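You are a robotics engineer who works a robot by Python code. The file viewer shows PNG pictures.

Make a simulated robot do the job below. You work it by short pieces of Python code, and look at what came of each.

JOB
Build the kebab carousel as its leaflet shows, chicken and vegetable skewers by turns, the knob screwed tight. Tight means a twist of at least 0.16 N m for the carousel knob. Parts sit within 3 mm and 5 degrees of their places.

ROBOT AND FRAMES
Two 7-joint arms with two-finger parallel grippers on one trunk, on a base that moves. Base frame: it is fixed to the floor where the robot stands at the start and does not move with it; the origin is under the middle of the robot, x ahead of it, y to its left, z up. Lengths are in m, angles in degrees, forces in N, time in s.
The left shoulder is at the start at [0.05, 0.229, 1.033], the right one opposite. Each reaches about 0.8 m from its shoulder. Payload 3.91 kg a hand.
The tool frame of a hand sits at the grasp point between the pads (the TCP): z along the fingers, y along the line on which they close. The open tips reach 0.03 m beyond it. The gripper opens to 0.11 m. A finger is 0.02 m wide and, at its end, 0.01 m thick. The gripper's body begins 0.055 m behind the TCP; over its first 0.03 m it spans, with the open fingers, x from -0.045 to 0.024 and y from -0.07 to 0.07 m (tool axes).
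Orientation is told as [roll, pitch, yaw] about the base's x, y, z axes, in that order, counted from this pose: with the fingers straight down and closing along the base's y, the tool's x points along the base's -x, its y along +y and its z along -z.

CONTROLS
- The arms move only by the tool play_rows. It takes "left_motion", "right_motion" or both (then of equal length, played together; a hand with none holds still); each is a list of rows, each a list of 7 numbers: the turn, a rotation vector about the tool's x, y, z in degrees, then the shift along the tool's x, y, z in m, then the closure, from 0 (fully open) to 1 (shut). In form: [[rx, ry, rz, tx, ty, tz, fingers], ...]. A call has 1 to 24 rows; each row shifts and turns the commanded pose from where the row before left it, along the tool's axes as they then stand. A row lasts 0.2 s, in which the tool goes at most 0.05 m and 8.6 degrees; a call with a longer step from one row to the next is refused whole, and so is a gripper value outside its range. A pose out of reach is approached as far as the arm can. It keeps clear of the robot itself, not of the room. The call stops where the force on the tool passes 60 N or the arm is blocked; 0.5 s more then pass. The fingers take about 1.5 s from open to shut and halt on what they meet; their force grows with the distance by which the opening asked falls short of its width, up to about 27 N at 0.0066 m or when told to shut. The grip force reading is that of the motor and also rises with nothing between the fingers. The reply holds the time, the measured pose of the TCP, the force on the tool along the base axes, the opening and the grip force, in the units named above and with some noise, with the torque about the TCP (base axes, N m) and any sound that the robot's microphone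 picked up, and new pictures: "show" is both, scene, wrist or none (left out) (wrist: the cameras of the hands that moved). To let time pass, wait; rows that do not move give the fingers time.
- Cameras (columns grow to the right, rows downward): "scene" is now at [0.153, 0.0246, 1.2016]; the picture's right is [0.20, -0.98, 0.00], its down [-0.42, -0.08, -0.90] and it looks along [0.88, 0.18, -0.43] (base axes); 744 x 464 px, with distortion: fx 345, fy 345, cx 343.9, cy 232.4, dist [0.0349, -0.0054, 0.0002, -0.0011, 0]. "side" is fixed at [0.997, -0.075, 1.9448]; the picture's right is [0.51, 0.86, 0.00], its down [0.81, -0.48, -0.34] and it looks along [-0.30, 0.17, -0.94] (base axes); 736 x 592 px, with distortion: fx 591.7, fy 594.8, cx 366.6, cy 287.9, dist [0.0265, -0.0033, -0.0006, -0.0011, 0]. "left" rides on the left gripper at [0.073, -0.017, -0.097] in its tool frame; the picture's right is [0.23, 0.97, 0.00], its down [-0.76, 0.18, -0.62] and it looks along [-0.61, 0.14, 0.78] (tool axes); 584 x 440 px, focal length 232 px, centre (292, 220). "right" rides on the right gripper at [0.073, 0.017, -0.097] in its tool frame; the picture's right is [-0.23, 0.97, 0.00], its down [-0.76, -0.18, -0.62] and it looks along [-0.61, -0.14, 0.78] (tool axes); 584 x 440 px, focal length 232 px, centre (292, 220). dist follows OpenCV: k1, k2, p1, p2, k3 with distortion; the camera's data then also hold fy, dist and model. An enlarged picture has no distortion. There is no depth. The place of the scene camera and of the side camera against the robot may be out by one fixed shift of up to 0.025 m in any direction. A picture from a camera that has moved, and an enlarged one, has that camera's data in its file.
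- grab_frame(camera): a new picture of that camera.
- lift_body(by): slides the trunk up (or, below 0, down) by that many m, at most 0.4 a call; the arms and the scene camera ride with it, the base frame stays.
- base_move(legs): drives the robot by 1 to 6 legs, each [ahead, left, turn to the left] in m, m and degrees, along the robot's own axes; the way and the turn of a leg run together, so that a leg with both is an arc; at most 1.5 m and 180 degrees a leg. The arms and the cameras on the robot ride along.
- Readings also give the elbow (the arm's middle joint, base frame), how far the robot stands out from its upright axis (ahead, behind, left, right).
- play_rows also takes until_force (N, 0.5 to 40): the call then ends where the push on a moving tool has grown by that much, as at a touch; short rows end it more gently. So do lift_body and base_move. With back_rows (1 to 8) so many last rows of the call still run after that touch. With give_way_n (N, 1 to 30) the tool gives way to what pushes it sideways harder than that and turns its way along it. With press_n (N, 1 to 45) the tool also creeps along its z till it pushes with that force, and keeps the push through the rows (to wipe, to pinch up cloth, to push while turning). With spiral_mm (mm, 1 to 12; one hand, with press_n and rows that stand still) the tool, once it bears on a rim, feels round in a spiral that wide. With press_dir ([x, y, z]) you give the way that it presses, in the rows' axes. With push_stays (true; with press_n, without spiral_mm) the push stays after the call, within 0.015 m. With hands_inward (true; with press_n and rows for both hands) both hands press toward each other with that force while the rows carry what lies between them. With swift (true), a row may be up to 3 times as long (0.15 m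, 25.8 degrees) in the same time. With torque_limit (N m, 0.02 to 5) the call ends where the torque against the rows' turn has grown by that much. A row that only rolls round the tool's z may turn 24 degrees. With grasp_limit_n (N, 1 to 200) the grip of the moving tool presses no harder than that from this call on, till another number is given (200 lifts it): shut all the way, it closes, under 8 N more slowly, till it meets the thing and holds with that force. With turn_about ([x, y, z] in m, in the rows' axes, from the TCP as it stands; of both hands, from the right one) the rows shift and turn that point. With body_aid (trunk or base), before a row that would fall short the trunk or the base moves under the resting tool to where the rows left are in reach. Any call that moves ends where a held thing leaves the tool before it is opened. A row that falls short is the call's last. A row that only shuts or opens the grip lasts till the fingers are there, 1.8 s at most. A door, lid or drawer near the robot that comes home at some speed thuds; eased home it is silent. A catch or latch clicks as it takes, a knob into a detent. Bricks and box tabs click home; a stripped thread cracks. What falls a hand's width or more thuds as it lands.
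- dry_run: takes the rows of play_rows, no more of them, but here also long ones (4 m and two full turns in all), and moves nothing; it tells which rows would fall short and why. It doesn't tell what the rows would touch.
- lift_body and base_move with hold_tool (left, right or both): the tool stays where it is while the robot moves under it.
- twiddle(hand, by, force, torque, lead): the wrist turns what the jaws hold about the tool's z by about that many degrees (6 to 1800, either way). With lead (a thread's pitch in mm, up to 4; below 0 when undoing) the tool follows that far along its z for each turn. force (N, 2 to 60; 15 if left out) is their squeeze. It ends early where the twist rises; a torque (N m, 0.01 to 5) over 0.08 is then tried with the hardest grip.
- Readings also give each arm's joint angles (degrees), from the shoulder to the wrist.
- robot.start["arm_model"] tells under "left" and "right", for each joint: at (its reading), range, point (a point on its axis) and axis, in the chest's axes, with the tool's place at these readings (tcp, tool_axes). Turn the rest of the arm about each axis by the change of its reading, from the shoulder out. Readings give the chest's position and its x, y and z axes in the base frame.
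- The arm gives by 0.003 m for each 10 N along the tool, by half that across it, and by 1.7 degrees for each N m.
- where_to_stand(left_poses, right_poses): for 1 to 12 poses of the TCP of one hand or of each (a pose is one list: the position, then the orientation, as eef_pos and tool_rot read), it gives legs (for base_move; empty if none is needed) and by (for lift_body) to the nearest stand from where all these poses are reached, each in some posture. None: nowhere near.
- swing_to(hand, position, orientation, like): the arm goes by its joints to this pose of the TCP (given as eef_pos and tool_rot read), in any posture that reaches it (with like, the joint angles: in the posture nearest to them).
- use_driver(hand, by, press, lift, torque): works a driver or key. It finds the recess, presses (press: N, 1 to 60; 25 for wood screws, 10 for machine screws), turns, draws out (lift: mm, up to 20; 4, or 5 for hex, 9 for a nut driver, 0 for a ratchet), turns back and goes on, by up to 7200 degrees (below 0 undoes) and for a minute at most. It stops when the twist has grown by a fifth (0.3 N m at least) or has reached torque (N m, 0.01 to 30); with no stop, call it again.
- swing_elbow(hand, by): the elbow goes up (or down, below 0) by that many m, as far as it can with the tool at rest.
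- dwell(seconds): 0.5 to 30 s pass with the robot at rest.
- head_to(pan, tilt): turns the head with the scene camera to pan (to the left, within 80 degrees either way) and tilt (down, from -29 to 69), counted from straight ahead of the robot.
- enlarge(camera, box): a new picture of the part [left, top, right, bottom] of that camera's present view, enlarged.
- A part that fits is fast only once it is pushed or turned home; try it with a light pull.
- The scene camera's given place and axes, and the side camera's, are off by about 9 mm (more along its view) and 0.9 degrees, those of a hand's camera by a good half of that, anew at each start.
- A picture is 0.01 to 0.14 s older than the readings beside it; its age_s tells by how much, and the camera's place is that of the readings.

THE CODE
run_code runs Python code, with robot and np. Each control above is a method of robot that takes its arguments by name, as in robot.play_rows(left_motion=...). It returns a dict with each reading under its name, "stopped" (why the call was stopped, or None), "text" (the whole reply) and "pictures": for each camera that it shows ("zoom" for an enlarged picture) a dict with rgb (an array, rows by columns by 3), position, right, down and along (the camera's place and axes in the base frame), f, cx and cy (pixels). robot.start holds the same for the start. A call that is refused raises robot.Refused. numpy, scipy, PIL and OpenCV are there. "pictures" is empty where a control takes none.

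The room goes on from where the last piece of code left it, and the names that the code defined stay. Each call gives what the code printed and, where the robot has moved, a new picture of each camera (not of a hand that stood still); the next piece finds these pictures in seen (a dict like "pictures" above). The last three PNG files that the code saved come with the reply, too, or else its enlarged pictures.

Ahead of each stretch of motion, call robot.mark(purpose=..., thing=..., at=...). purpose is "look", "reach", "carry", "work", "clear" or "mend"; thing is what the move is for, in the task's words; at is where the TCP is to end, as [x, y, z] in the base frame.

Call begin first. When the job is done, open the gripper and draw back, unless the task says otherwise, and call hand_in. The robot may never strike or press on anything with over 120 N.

Request:
begin()

```text
The code runs in /workdir/runs/start0.
t: 0.0
left_eef_pos: [0.3809, 0.1694, 1.1287]
left_tool_rot: [0.0, 0.1, 0.1]
left_force: [0.5, 0.2, 0.1]
left_ft_torque: [0.02, -0.01, -0.02]
left_grip_width: 0.1103
left_finger_force: 0.0
left_joint angles: [124.7, 38.6, -81.8, 95.3, -57.5, 115.2, -113.7]
left_elbow: [0.2603, 0.406, 1.1813]
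right_eef_pos: [0.4036, -0.1034, 1.2042]
right_tool_rot: [0.0, 0.1, -0.1]
right_force: [0.2, 0.2, -0.2]
right_ft_torque: [-0.02, -0.02, -0.03]
right_grip_width: 0.11
right_finger_force: 0.0
right_joint angles: [138.9, 20.4, -95.4, 70.3, -48.7, 115.2, -122.7]
right_elbow: [0.2461, -0.3179, 1.2588]
trunk travel left (down, up): [-0.253, 0.25]
robot x, y, heading: [0.0009, -0.0032, 0.1]
stands out: [0.451, 0.295, 0.472, 0.384]
chest position: [-0.0002, 0.0, 1.0327]
chest axes: [[1.0, 0.0, 0.0], [0.0, 1.0, 0.0], [0.0, 0.0, 1.0]]
head pan, tilt: [11.2, 25.6]
at 0 s; pictures: scene, right, left, side
```

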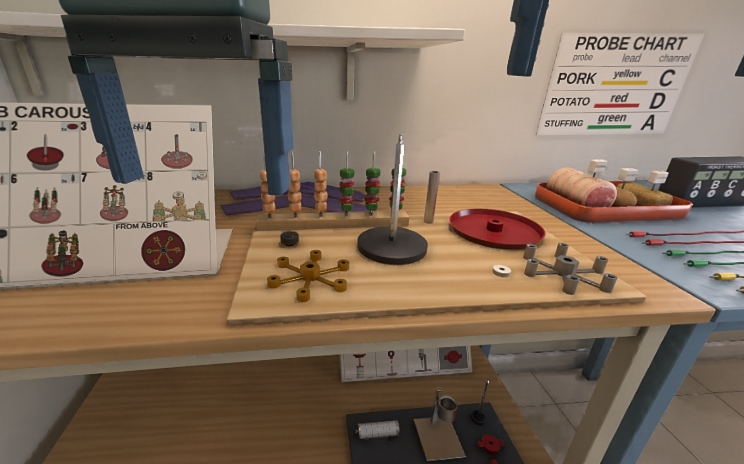

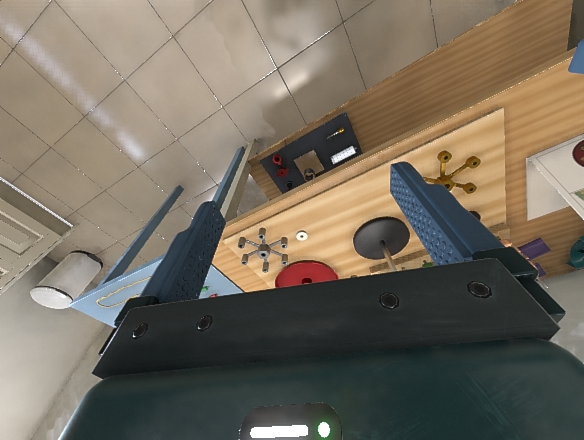

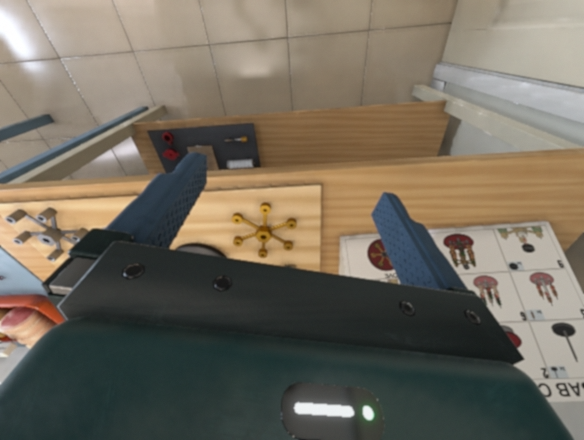

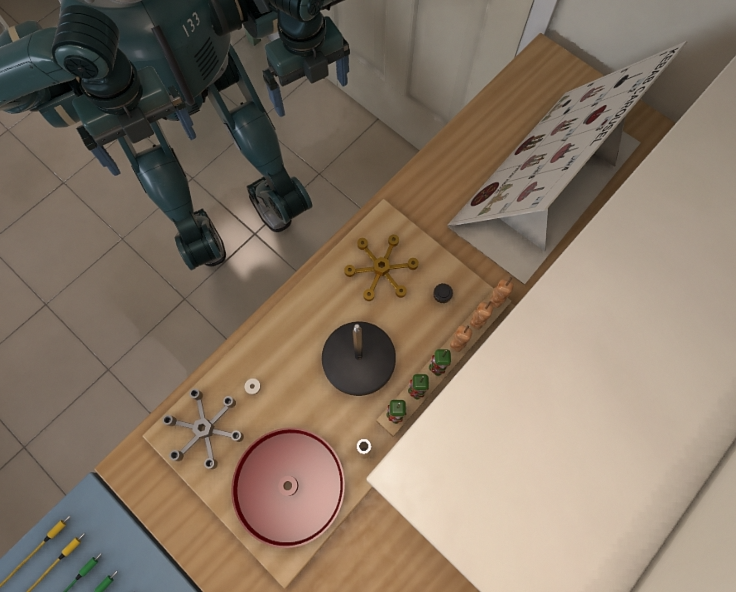

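```python
from PIL import Image
import json
print(robot.start.keys())
print(robot.start['arm_model'])
for k,v in robot.start['pictures'].items():
    print(k,{a:b for a,b in v.items() if a!='rgb'})
def sv(p,name):
    Image.fromarray(np.asarray(p['rgb']).astype('uint8')).save(name)
r=robot.enlarge(camera='scene',box=[0,95,230,290]); sv(r['pictures']['zoom'],'a.png'); print({a:b for a,b in r['pictures']['zoom'].items() if a!='rgb'}, r['pictures']['zoom']['rgb'].shape)
r=robot.enlarge(camera='left',box=[330,210,584,420]); sv(r['pictures']['zoom'],'b.png')
r=robot.enlarge(camera='side',box=[440,30,700,240]); sv(r['pictures']['zoom'],'c.png')
```

```text
dict_keys(['stopped', 'text', 't', 'left_eef_pos', 'left_tool_rot', 'left_force', 'left_ft_torque', 'left_grip_width', 'left_finger_force', 'left_joint angles', 'left_elbow', 'right_eef_pos', 'right_tool_rot', 'right_force', 'right_ft_torque', 'right_grip_width', 'right_finger_force', 'right_joint angles', 'right_elbow', 'trunk travel left (down, up)', 'robot x, y, heading', 'stands out', 'chest position', 'chest axes', 'head pan, tilt', 'pictures', 'arm_model'])
{'left': {'at': [124.67, 38.56, -81.76, 95.32, -57.51, 115.16, -113.67], 'range': [[-66.0, 170.0], [-23.0, 147.0], [-147.0, 147.0], [2.0, 144.0], [-164.0, 164.0], [-115.0, 115.0], [-172.0, 172.0]], 'point': [[0.05, 0.1646, 0.0], [0.05, 0.229, 0.0], [0.1098, 0.287, 0.0414], [0.2579, 0.4067, 0.1473], [0.3065, 0.3382, 0.1978], [0.3808, 0.1692, 0.2846], [0.3809, 0.1692, 0.2296]], 'axis': [[0.0, -1.0, 0.0], [-0.5688, 0.0, 0.8225], [-0.6432, -0.6233, -0.4448], [0.6364, -0.112, -0.7632], [-0.3644, 0.8284, -0.4254], [0.9153, 0.4028, 0.0003], [-0.0004, 0.0002, 1.0]], 'slides': [False, False, False, False, False, False, False], 'tcp': [0.3809, 0.1692, 0.0946], 'tool_axes': [[-1.0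, -0.0015, -0.0004], [-0.0015, 1.0, -0.0002], [0.0004, -0.0002, -1.0]]}, 'right': {'at': [138.85, 20.41, -95.42, 70.3, -48.72, 115.16, -122.72], 'range': [[-66.0, 170.0], [-23.0, 147.0], [-147.0, 147.0], [2.0, 144.0], [-164.0, 164.0], [-115.0, 115.0], [-172.0, 172.0]], 'point': [[0.05, -0.1646, 0.0], [0.05, -0.229, 0.0], [0.1073, -0.2614, 0.0656], [0.2472, -0.3185, 0.2228], [0.3038, -0.2583, 0.2756], [0.4037, -0.1031, 0.3624], [0.4038, -0.1031, 0.3074]], 'axis': [[0.0, -1.0, 0.0], [0.753, 0.0, -0.658], [0.6166, -0.3488, 0.7057], [-0.728, 0.0885, 0.6798], [0.49, 0.7608, 0.4257], [-0.8407, 0.5416, -0.0003], [0.0005, 0.0003, -1.0]], 'slides': [False, False, False, False, False, False, False], 'tcp': [0.4038, -0.103, 0.1724], 'tool_axes': [[-1.0, 0.0012, -0.0005], [0.0012, 1.0, 0.0003], [0.0005, 0.0003, -1.0]]}}
scene {'position': array([0.153 , 0.0246, 1.2016]), 'right': array([ 0.195 , -0.9808,  0.    ]), 'down': array([-0.4235, -0.0842, -0.902 ]), 'along': array([ 0.8847,  0.1759, -0.4318]), 'f': 345.0, 'cx': 343.9, 'cy': 232.4, 'fy': 345.0, 'dist': array([ 0.0349, -0.0054,  0.0002, -0.0011,  0.    ]), 'model': 'radial', 'age_s': 0.137}
right {'position': array([ 0.3313, -0.0867,  1.303 ]), 'right': array([2.296e-01, 9.733e-01, 6.000e-04]), 'down': array([ 0.7603, -0.1797,  0.6243]), 'along': array([ 0.6077, -0.1429, -0.7812]), 'f': 232.5, 'cx': 292.0, 'cy': 220.0, 'age_s': 0.127}
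left {'position': array([0.308 , 0.1518, 1.2226]), 'right': array([-2.289e-01,  9.735e-01, -3.000e-04]), 'down': array([0.7614, 0.1792, 0.6229]), 'along': array([ 0.6065,  0.1424, -0.7823]), 'f': 232.5, 'cx': 292.0, 'cy': 220.0, 'age_s': 0.128}
side {'position': array([ 0.997 , -0.075 ,  1.9448]), 'right': array([0.5073, 0.8617, 0.    ]), 'down': array([ 0.8093, -0.4765, -0.3434]), 'along': array([-0.2959,  0.1742, -0.9392]), 'f': 591.7, 'cx': 366.6, 'cy': 287.9, 'fy': 594.8, 'dist': array([ 0.0265, -0.0033, -0.0006, -0.0011,  0.    ]), 'model': 'radial', 'age_s': 0.112}
{'position': array([0.153 , 0.0246, 1.2016]), 'right': array([ 0.195 , -0.9808,  0.    ]), 'down': array([-0.4235, -0.0842, -0.902 ]), 'along': array([ 0.8847,  0.1759, -0.4318]), 'f': 823.7, 'cx': 904.5, 'cy': 324.9, 'age_s': 0.137} (462, 744, 3)
at 0 s; pictures: a.png, b.png, c.png
```

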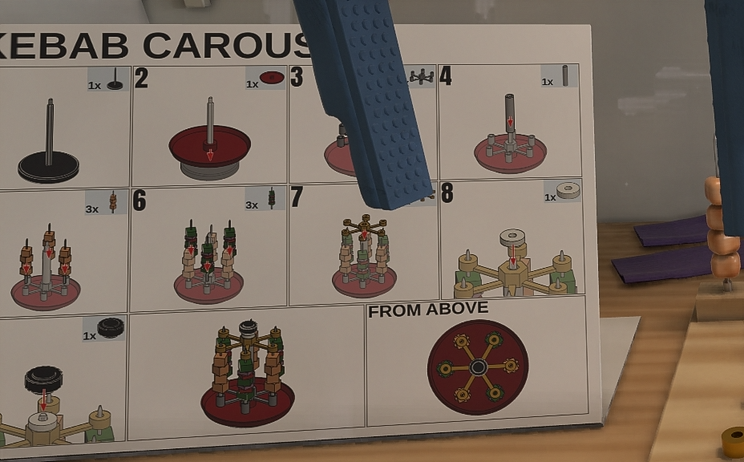

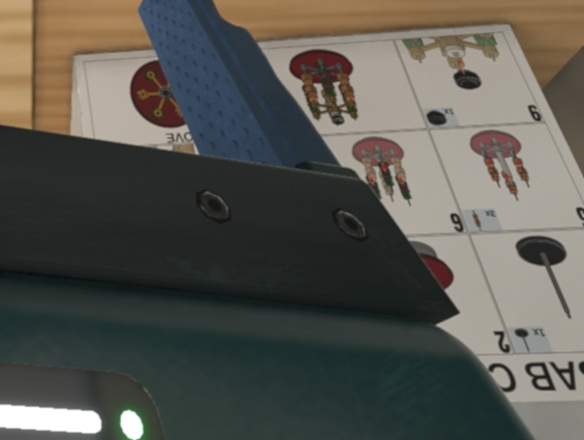

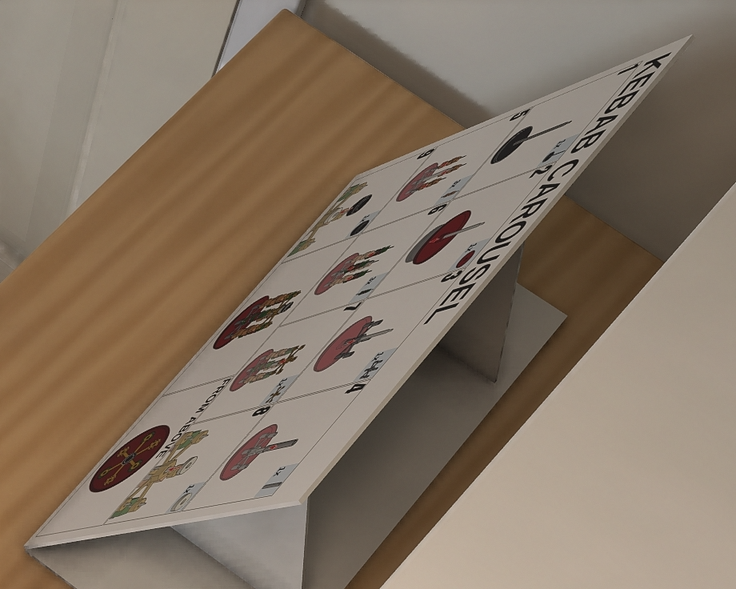

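```python
def zoom(cam,box,name=None):
    r=robot.enlarge(camera=cam,box=box); p=r['pictures']['zoom']
    if name: sv(p,name)
    return p
zoom('scene',[0,115,110,185],'a.png')
zoom('scene',[100,115,220,225],'b.png')
zoom('scene',[0,170,150,280],'c.png')
```

```text
at 0 s; pictures: a.png, b.png, c.png
```

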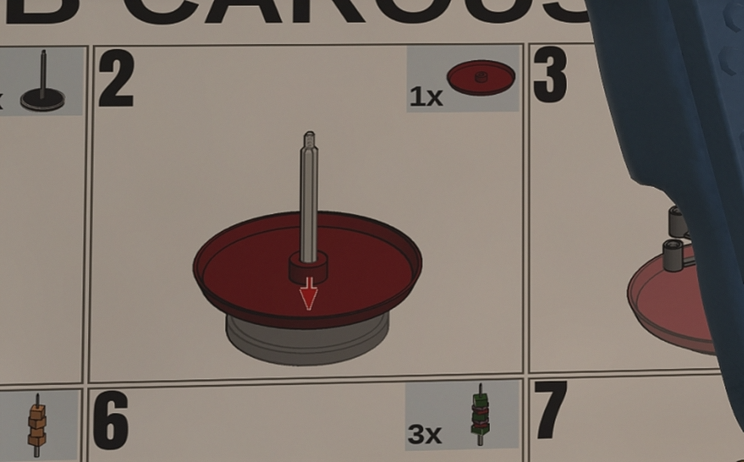

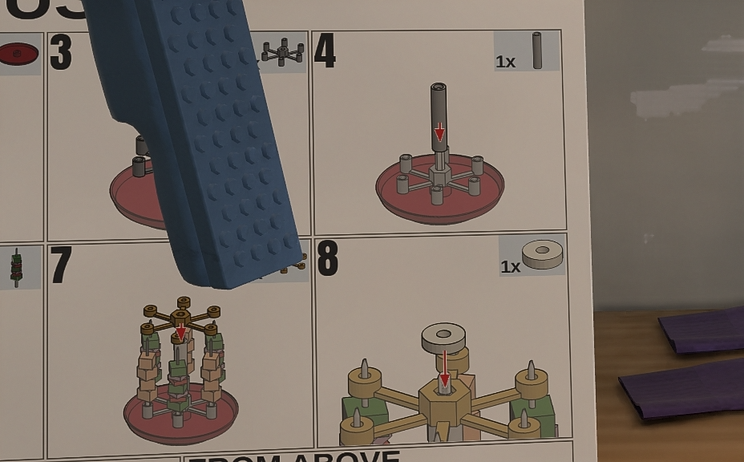

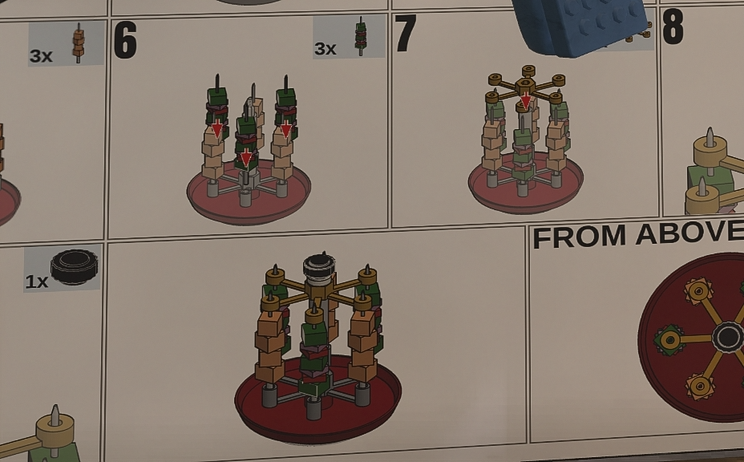

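```python
zoom('scene',[240,130,440,270],'a.png')
zoom('scene',[420,160,630,310],'b.png')
zoom('scene',[250,220,380,310],'c.png')
```

```text
at 0 s; pictures: a.png, b.png, c.png
```

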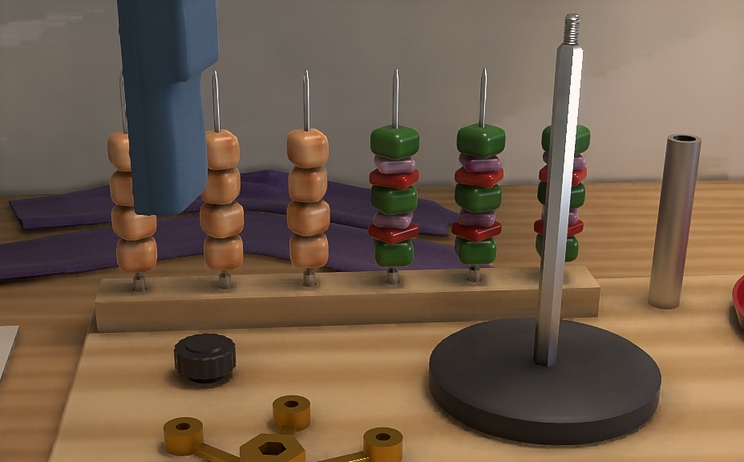

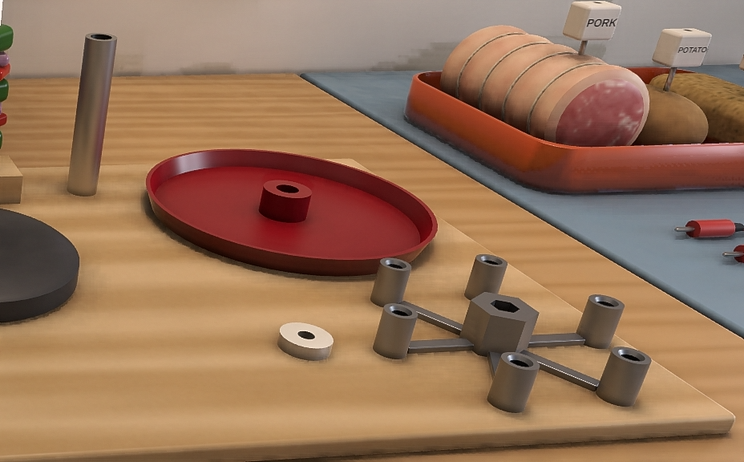

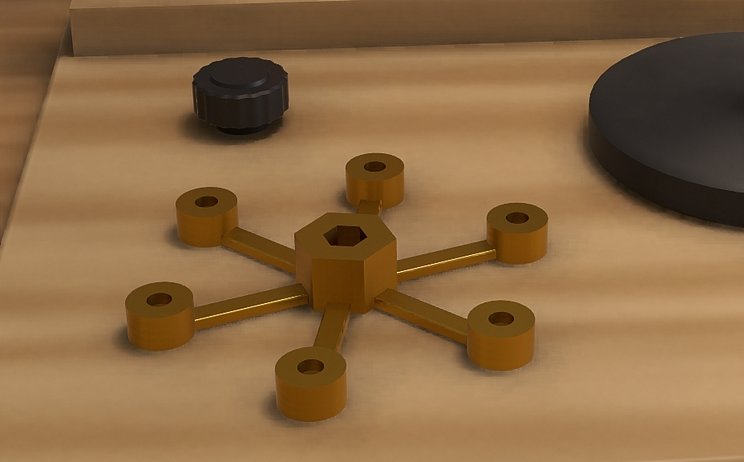

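```python
zoom('side',[150,370,280,480],'a.png')
zoom('side',[310,220,530,420],'b.png')
zoom('side',[220,390,420,560],'c.png')
```

```text
at 0 s; pictures: a.png, b.png, c.png
```

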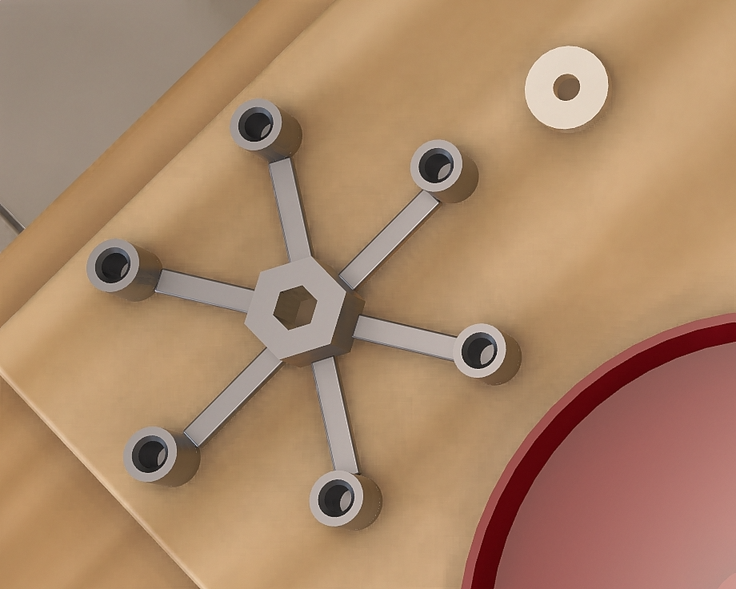

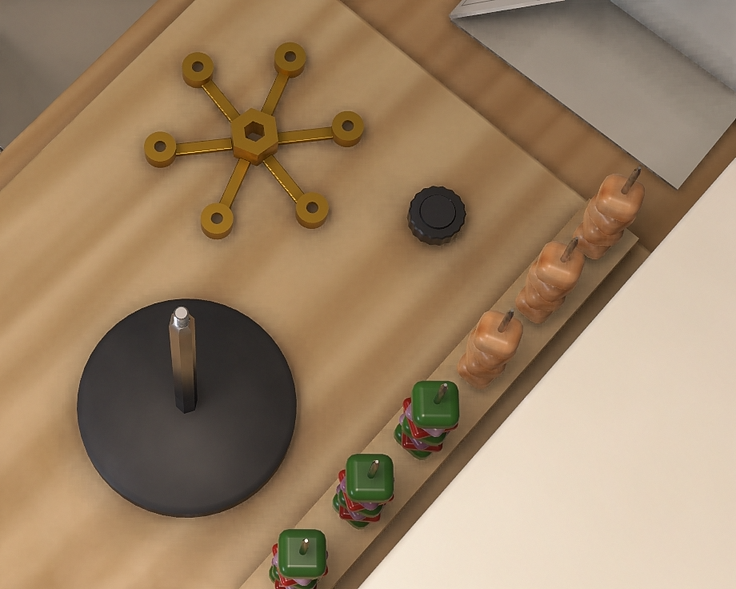

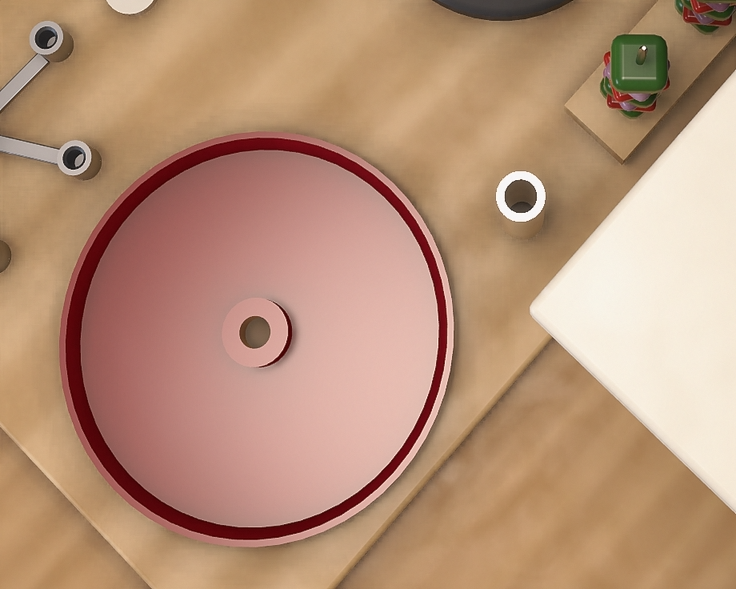

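```python
import cv2
from scipy.spatial.transform import Rotation as Rot
from scipy.optimize import least_squares
def camR(p):
    M=np.array([p['right'],p['down'],p['along']],float).T
    U,S,Vt=np.linalg.svd(M); return U@Vt
def ray(p,u,v):
    f=p['f']; fy=p.get('fy',f)
    if p.get('dist') is not None:
        K=np.array([[f,0,p['cx']],[0,fy,p['cy']],[0,0,1.]])
        x,y=cv2.undistortPoints(np.array([[[u,v]]],float),K,np.array(p['dist'],float))[0,0]
    else: x,y=(u-p['cx'])/f,(v-p['cy'])/fy
    d=camR(p)@np.array([x,y,1.]); return np.array(p['position'],float),d/np.linalg.norm(d)
def tri(rs):
    A=np.zeros((3,3));b=np.zeros(3)
    for o,d in rs:
        M=np.eye(3)-np.outer(d,d);A+=M;b+=M@o
    X=np.linalg.solve(A,b)
    return X,[np.linalg.norm(np.cross(X-o,d)) for o,d in rs]
np.set_printoptions(precision=4,suppress=True,linewidth=150)
P=robot.start['pictures']
pts={'posttop':((400.5,135),(357.5,326.5)),'brass':((309.5,266),(381.5,264)),'grey':((568,260),(202,427)),'washer':((502,268.5),(252,386)),
'dishhub':((495.5,222),(287,485.5)),'tubetop':((434.5,172),(363.5,446)),'knob':((289,235),(443,291.5)),'shelf':((463,30),(367,480)),'board_fl':((227,319),(385,199)),'board_fr':((646,298),(142,436)),'tablecorner':((716,310),(95,471)),'sk3':((320,151),(466,326)),'sk4':((347,151),(445.5,349))}
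for k,(a,b) in pts.items():
    print(k,*tri([ray(P['scene'],*a),ray(P['side'],*b)]))
```

```text
posttop [0.7746 0.0441 1.0943] [np.float64(0.004007388677800559), np.float64(0.004007388677800539)]
brass [0.6376 0.1749 0.895 ] [np.float64(0.005809615594608674), np.float64(0.005809615594608718)]
grey [ 0.7428 -0.2545  0.8979] [np.float64(0.0008594882304600622), np.float64(0.0008594882304600712)]
washer [ 0.7192 -0.1482  0.8815] [np.float64(0.0023820057735125743), np.float64(0.0023820057735124984)]
dishhub [ 0.9021 -0.1702  0.8932] [np.float64(0.003799872230733275), np.float64(0.003799872230733282)]
tubetop [ 0.92   -0.0304  0.993 ] [np.float64(0.004595731981570245), np.float64(0.004595731981570218)]
knob [0.7437 0.2474 0.8954] [np.float64(0.007165069025818858), np.float64(0.007165069025818808)]
shelf [ 0.975  -0.056   1.2636] [np.float64(0.005133935068639718), np.float64(0.00513393506863969)]
board_fl [0.5099 0.2603 0.8722] [np.float64(0.006435228341234968), np.float64(0.00643522834123519)]
board_fr [ 0.6959 -0.3567  0.8673] [np.float64(0.0012121594549874936), np.float64(0.001212159454987437)]
tablecorner [ 0.7044 -0.4556  0.8538] [np.float64(0.000975036008523624), np.float64(0.0009750360085237374)]
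sk3 [0.8459 0.2043 1.0427] [np.float64(0.008432737547963781), np.float64(0.008432737547963877)]
sk4 [0.8617 0.1532 1.0427] [np.float64(0.005759483637868706), np.float64(0.0057594836378686365)]
at 0 s; pictures: none, as the robot has not moved
```

```python
Z={}
Z['s0_lg']=zoom('side',[240,10,380,125],'a.png')
Z['s0_rg']=zoom('side',[40,30,220,185],'b.png')
Z['c0_lg']=zoom('scene',[30,0,340,200],'c.png')
```

```text
at 0 s; pictures: a.png, b.png, c.png
```

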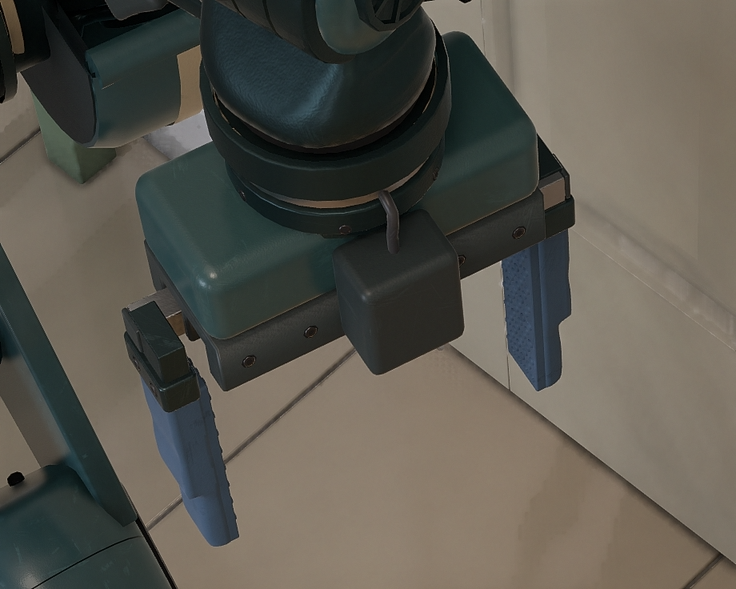

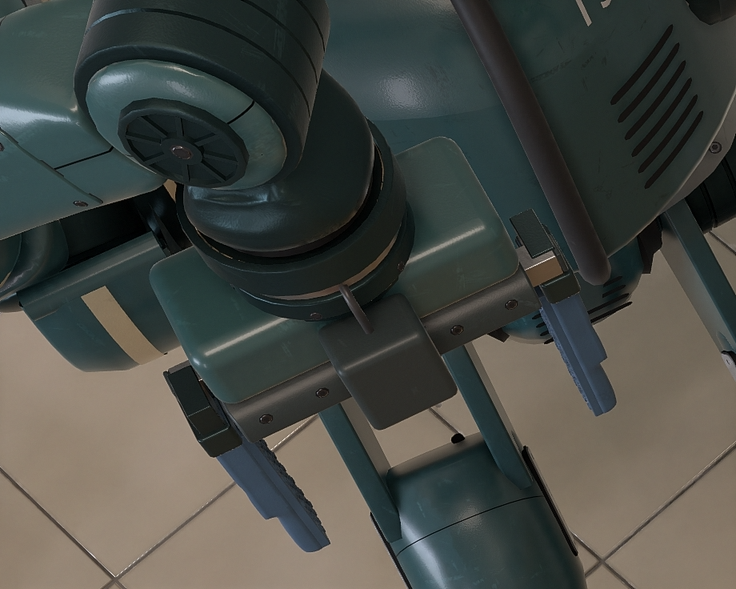

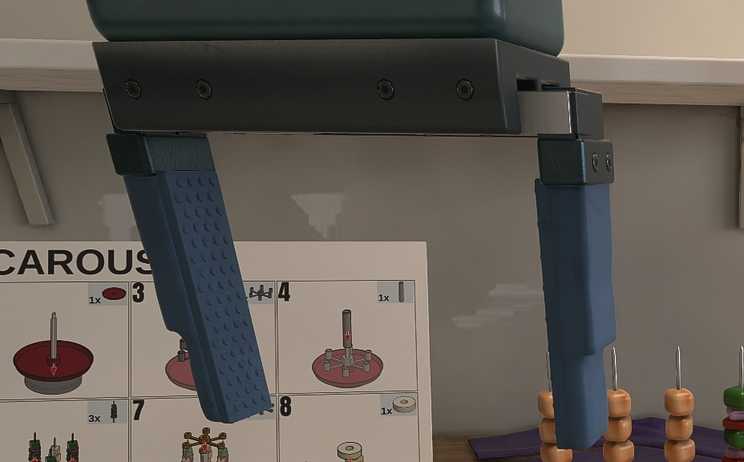

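```python
Z['s0_post']=zoom('side',[298,305,420,403],'a.png')
Z['s0_brass']=zoom('side',[338,220,460,318],'b.png')
Z['s0_grey']=zoom('side',[152,374,274,472],'c.png')
```

```text
at 0 s; pictures: a.png, b.png, c.png
```

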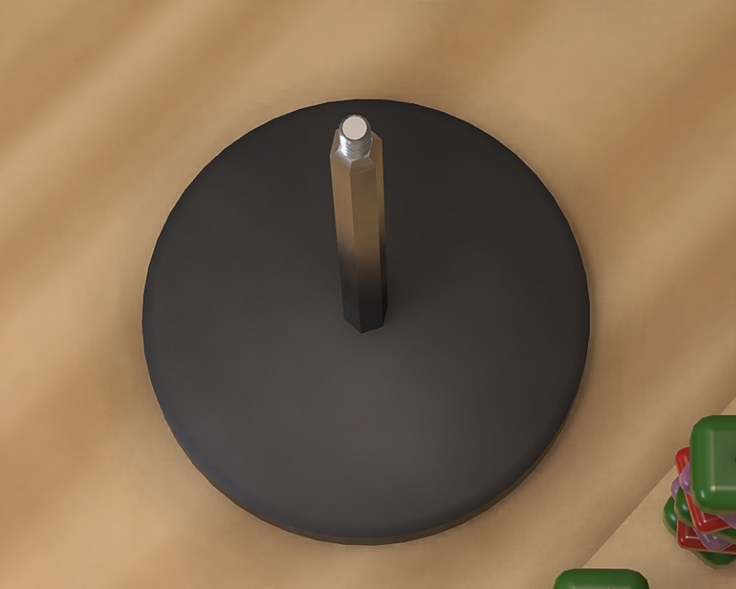

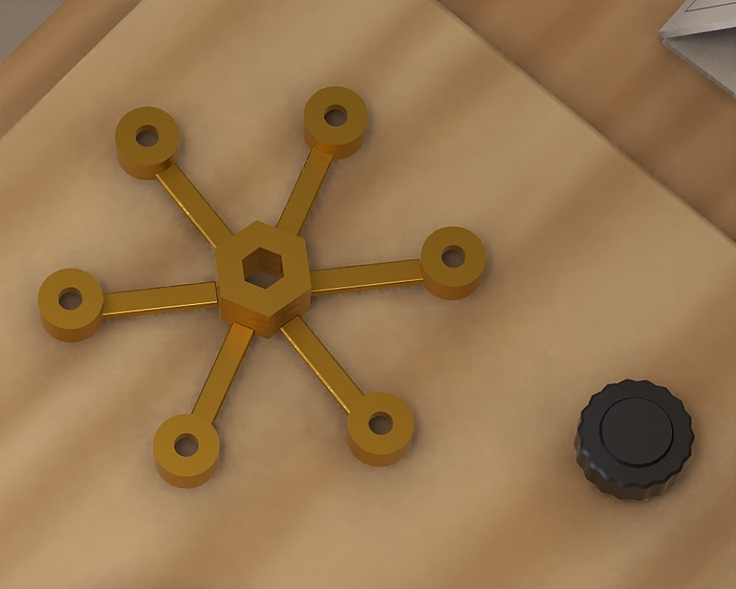

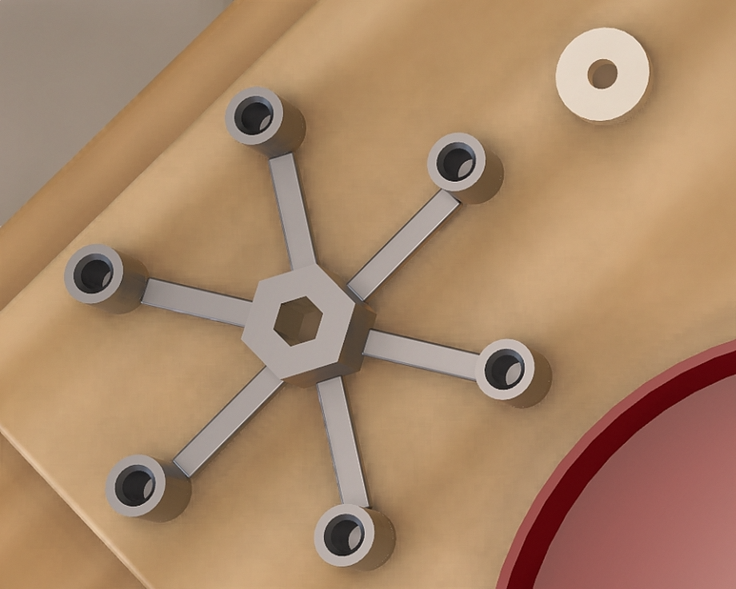

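```python
Z['s0_ch']=zoom('side',[415,268,537,366],'a.png')
Z['s0_veg']=zoom('side',[345,343,485,456],'b.png')
Z['s0_dish']=zoom('side',[212,425,368,551],'c.png')
```

```text
at 0 s; pictures: a.png, b.png, c.png
```

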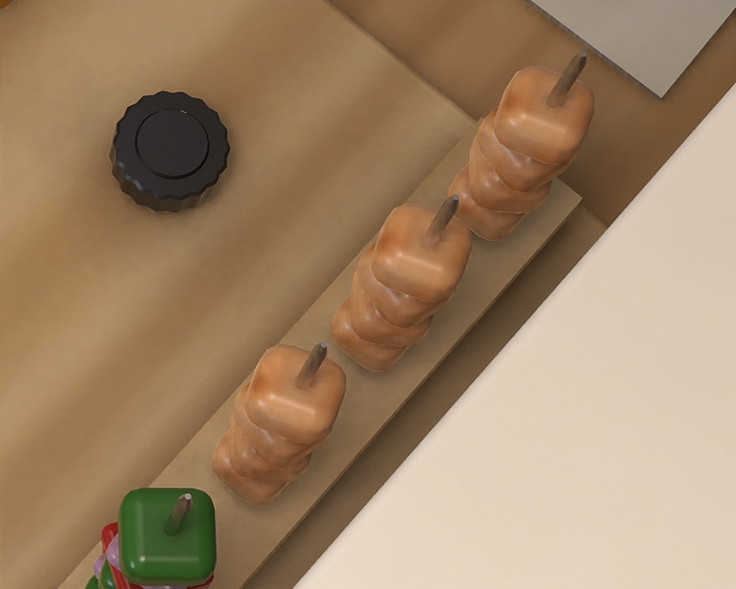

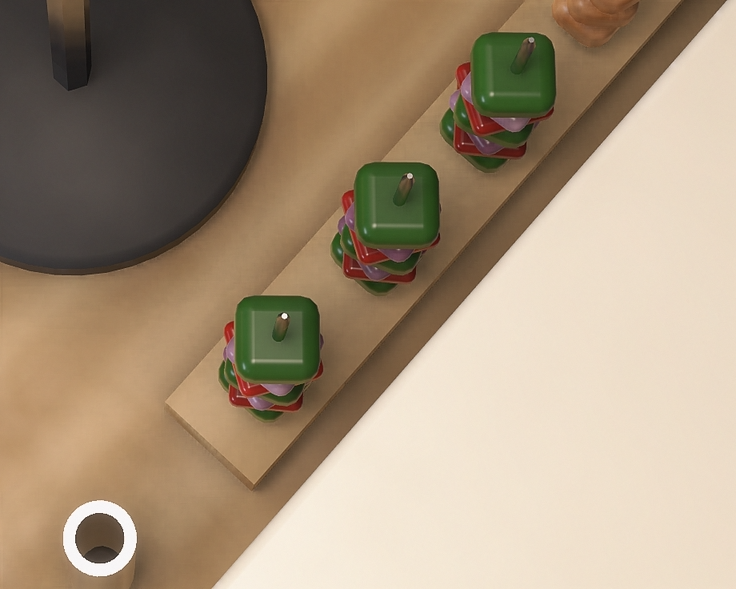

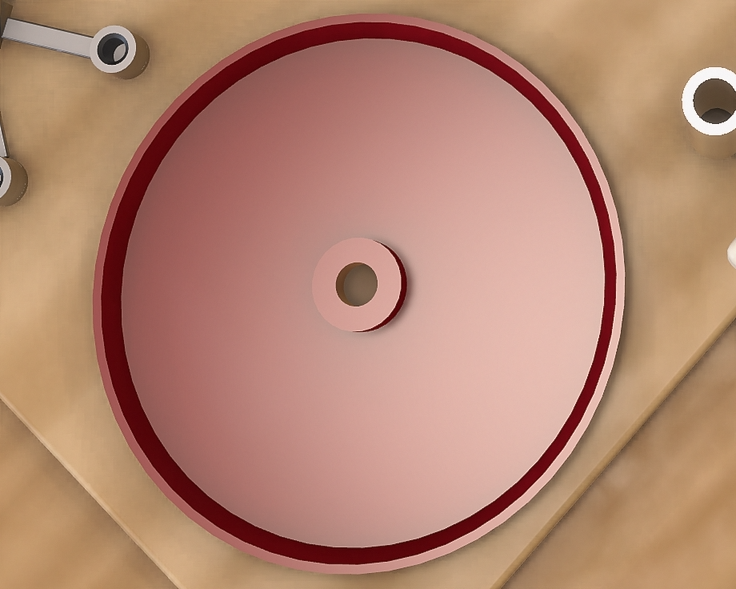

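```python
Z['c0_brass']=zoom('scene',[250,226,374,303],'a.png')
Z['c0_grey']=zoom('scene',[488,225,622,308],'b.png')
Z['c0_dish']=zoom('scene',[418,165,552,250],'c.png')
```

```text
at 0 s; pictures: a.png, b.png, c.png
```

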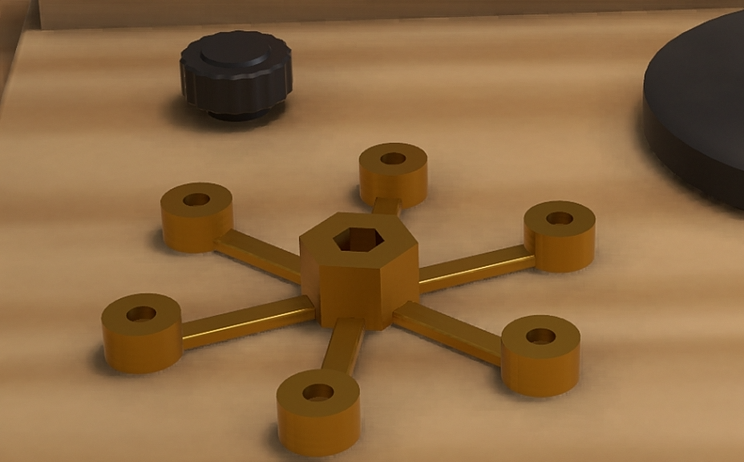

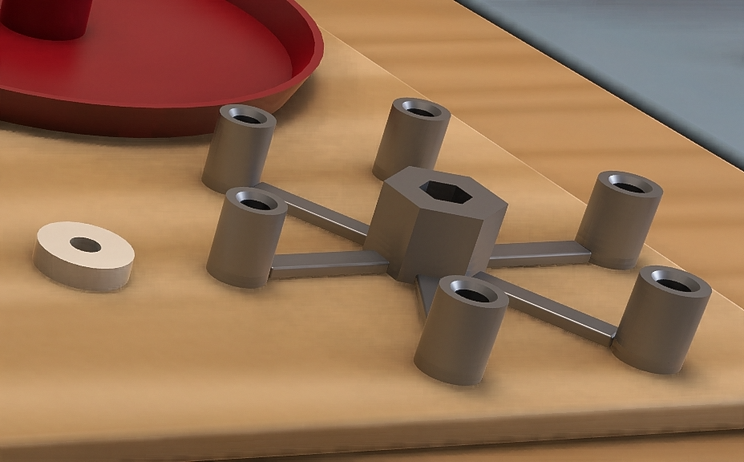

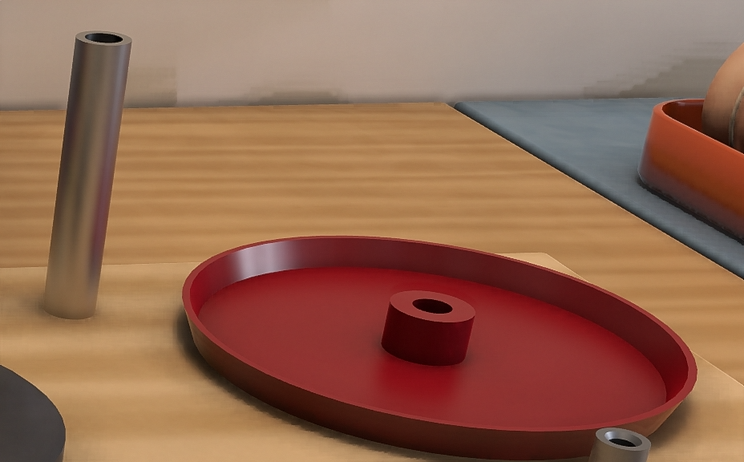

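```python
Z['c0_tips']=zoom('scene',[280,128,420,222],'a.png')
Z['c0_base']=zoom('scene',[332,195,456,272],'b.png')
Z['r0_grey']=zoom('right',[225,210,335,293],'c.png')
```

```text
at 0 s; pictures: a.png, b.png, c.png
```

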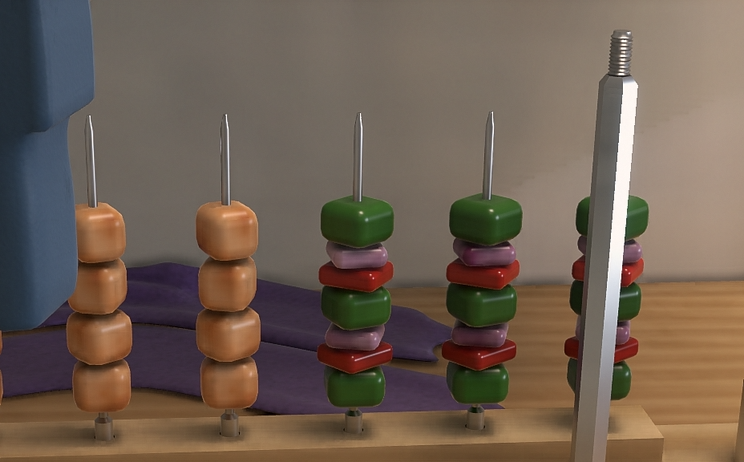

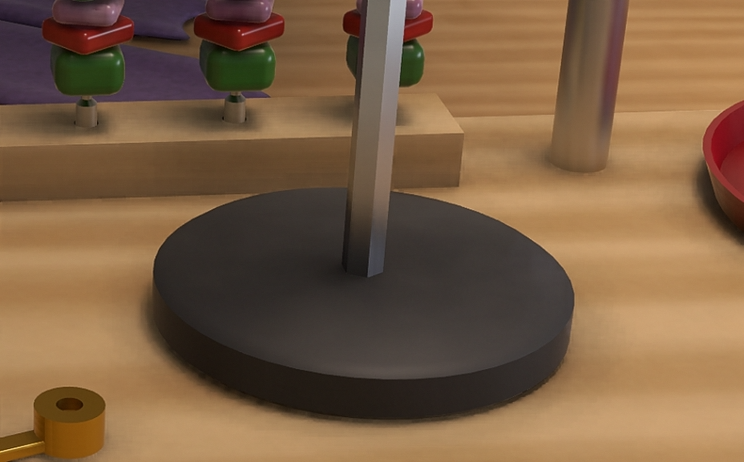

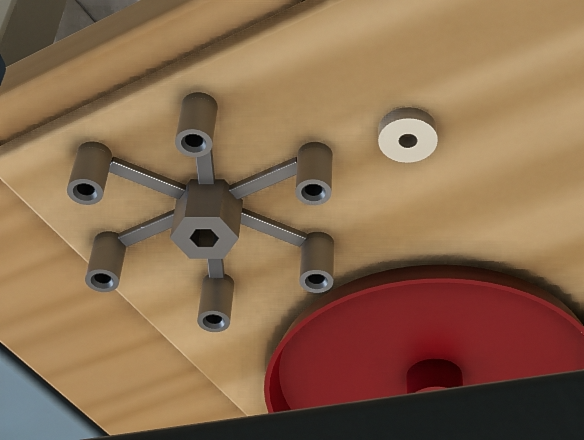

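```python
Z['r0_brass']=zoom('right',[400,135,500,210],'a.png')
Z['l0_brass']=zoom('left',[215,190,315,265],'b.png')
Z['l0_grey']=zoom('left',[0,195,100,270],'c.png')
```

```text
at 0 s; pictures: a.png, b.png, c.png
```

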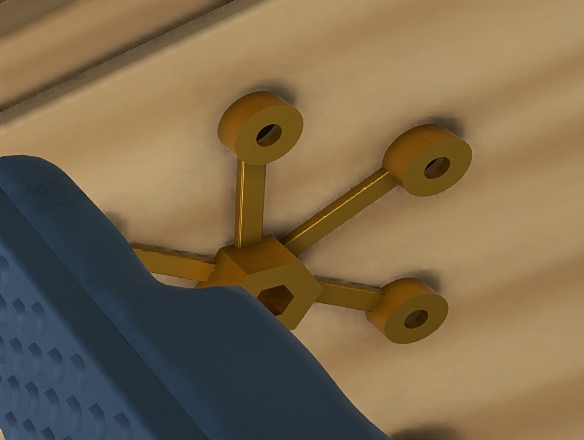

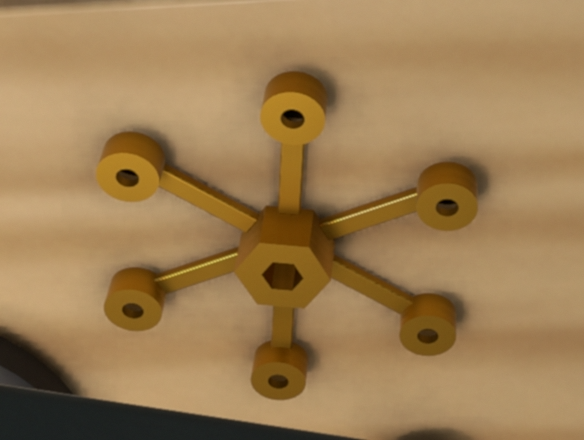

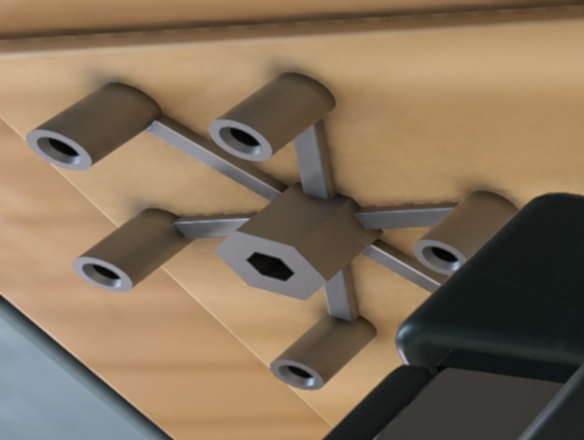

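```python
Z['r0_s1']=zoom('right',[100,180,340,360],'a.png')
Z['r0_s2']=zoom('right',[330,150,550,316],'b.png')
Z['l0_s1']=zoom('left',[80,140,300,306],'c.png')
```

```text
at 0 s; pictures: a.png, b.png, c.png
```

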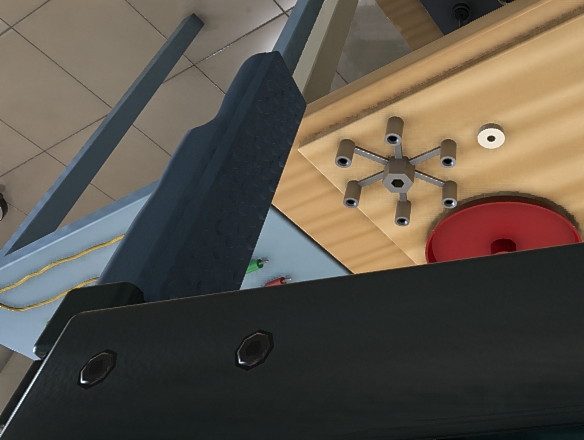

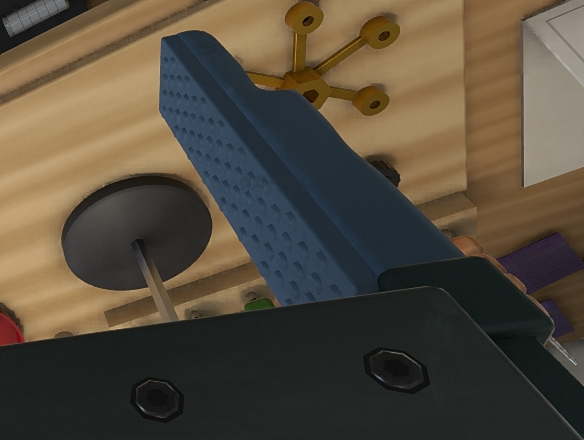

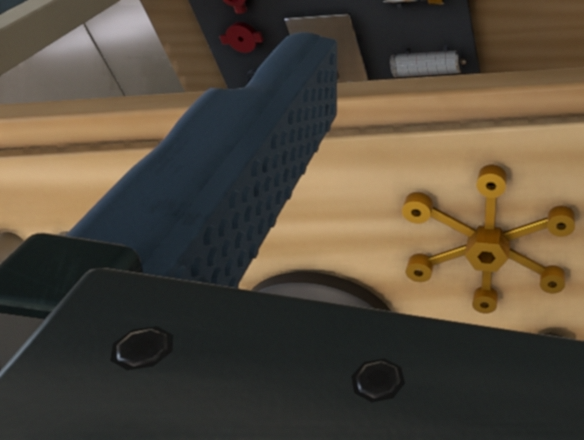

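```python
Z['l0_s2']=zoom('left',[320,180,520,331],'a.png')
Z['c0_rg']=zoom('scene',[480,0,620,88],'b.png')
Z['c0_lt']=zoom('scene',[95,110,305,240],'c.png')
for k in ['r0_s1','r0_s2','r0_grey','l0_s1','l0_s2','c0_lt','c0_rg']: print(k,{a:b for a,b in Z[k].items() if a!='rgb'})
r=robot.grab_frame(camera='right'); print(r.keys(), r['text'])
```

```text
r0_s1 {'position': array([ 0.3313, -0.0867,  1.303 ]), 'right': array([0.2296, 0.9733, 0.0006]), 'down': array([ 0.7603, -0.1797,  0.6243]), 'along': array([ 0.6077, -0.1429, -0.7812]), 'f': 565.6, 'cx': 467.2, 'cy': 98.3, 'age_s': 0.127}
r0_s2 {'position': array([ 0.3313, -0.0867,  1.303 ]), 'right': array([0.2296, 0.9733, 0.0006]), 'down': array([ 0.7603, -0.1797,  0.6243]), 'along': array([ 0.6077, -0.1429, -0.7812]), 'f': 616.1, 'cx': -100.3, 'cy': 185.5, 'age_s': 0.127}
r0_grey {'position': array([ 0.3313, -0.0867,  1.303 ]), 'right': array([0.2296, 0.9733, 0.0006]), 'down': array([ 0.7603, -0.1797,  0.6243]), 'along': array([ 0.6077, -0.1429, -0.7812]), 'f': 1232.3, 'cx': 355.6, 'cy': 53.0, 'age_s': 0.127}
l0_s1 {'position': array([0.308 , 0.1518, 1.2226]), 'right': array([-0.2289,  0.9735, -0.0003]), 'down': array([0.7614, 0.1792, 0.6229]), 'along': array([ 0.6065,  0.1424, -0.7823]), 'f': 616.1, 'cx': 562.4, 'cy': 212.0, 'age_s': 0.128}
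l0_s2 {'position': array([0.308 , 0.1518, 1.2226]), 'right': array([-0.2289,  0.9735, -0.0003]), 'down': array([0.7614, 0.1792, 0.6229]), 'along': array([ 0.6065,  0.1424, -0.7823]), 'f': 677.3, 'cx': -81.0, 'cy': 116.6, 'age_s': 0.128}
c0_lt {'position': array([0.153 , 0.0246, 1.2016]), 'right': array([ 0.195 , -0.9808,  0.    ]), 'down': array([-0.4235, -0.0842, -0.902 ]), 'along': array([ 0.8847,  0.1759, -0.4318]), 'f': 1230.7, 'cx': 876.7, 'cy': 434.6, 'age_s': 0.137}
c0_rg {'position': array([0.153 , 0.0246, 1.2016]), 'right': array([ 0.195 , -0.9808,  0.    ]), 'down': array([-0.4235, -0.0842, -0.902 ]), 'along': array([ 0.8847,  0.1759, -0.4318]), 'f': 1829.4, 'cx': -700.0, 'cy': 1211.2, 'age_s': 0.137}
dict_keys(['stopped', 'text', 'taken', 'pictures']) taken
at 0 s; pictures: a.png, b.png, c.png
```

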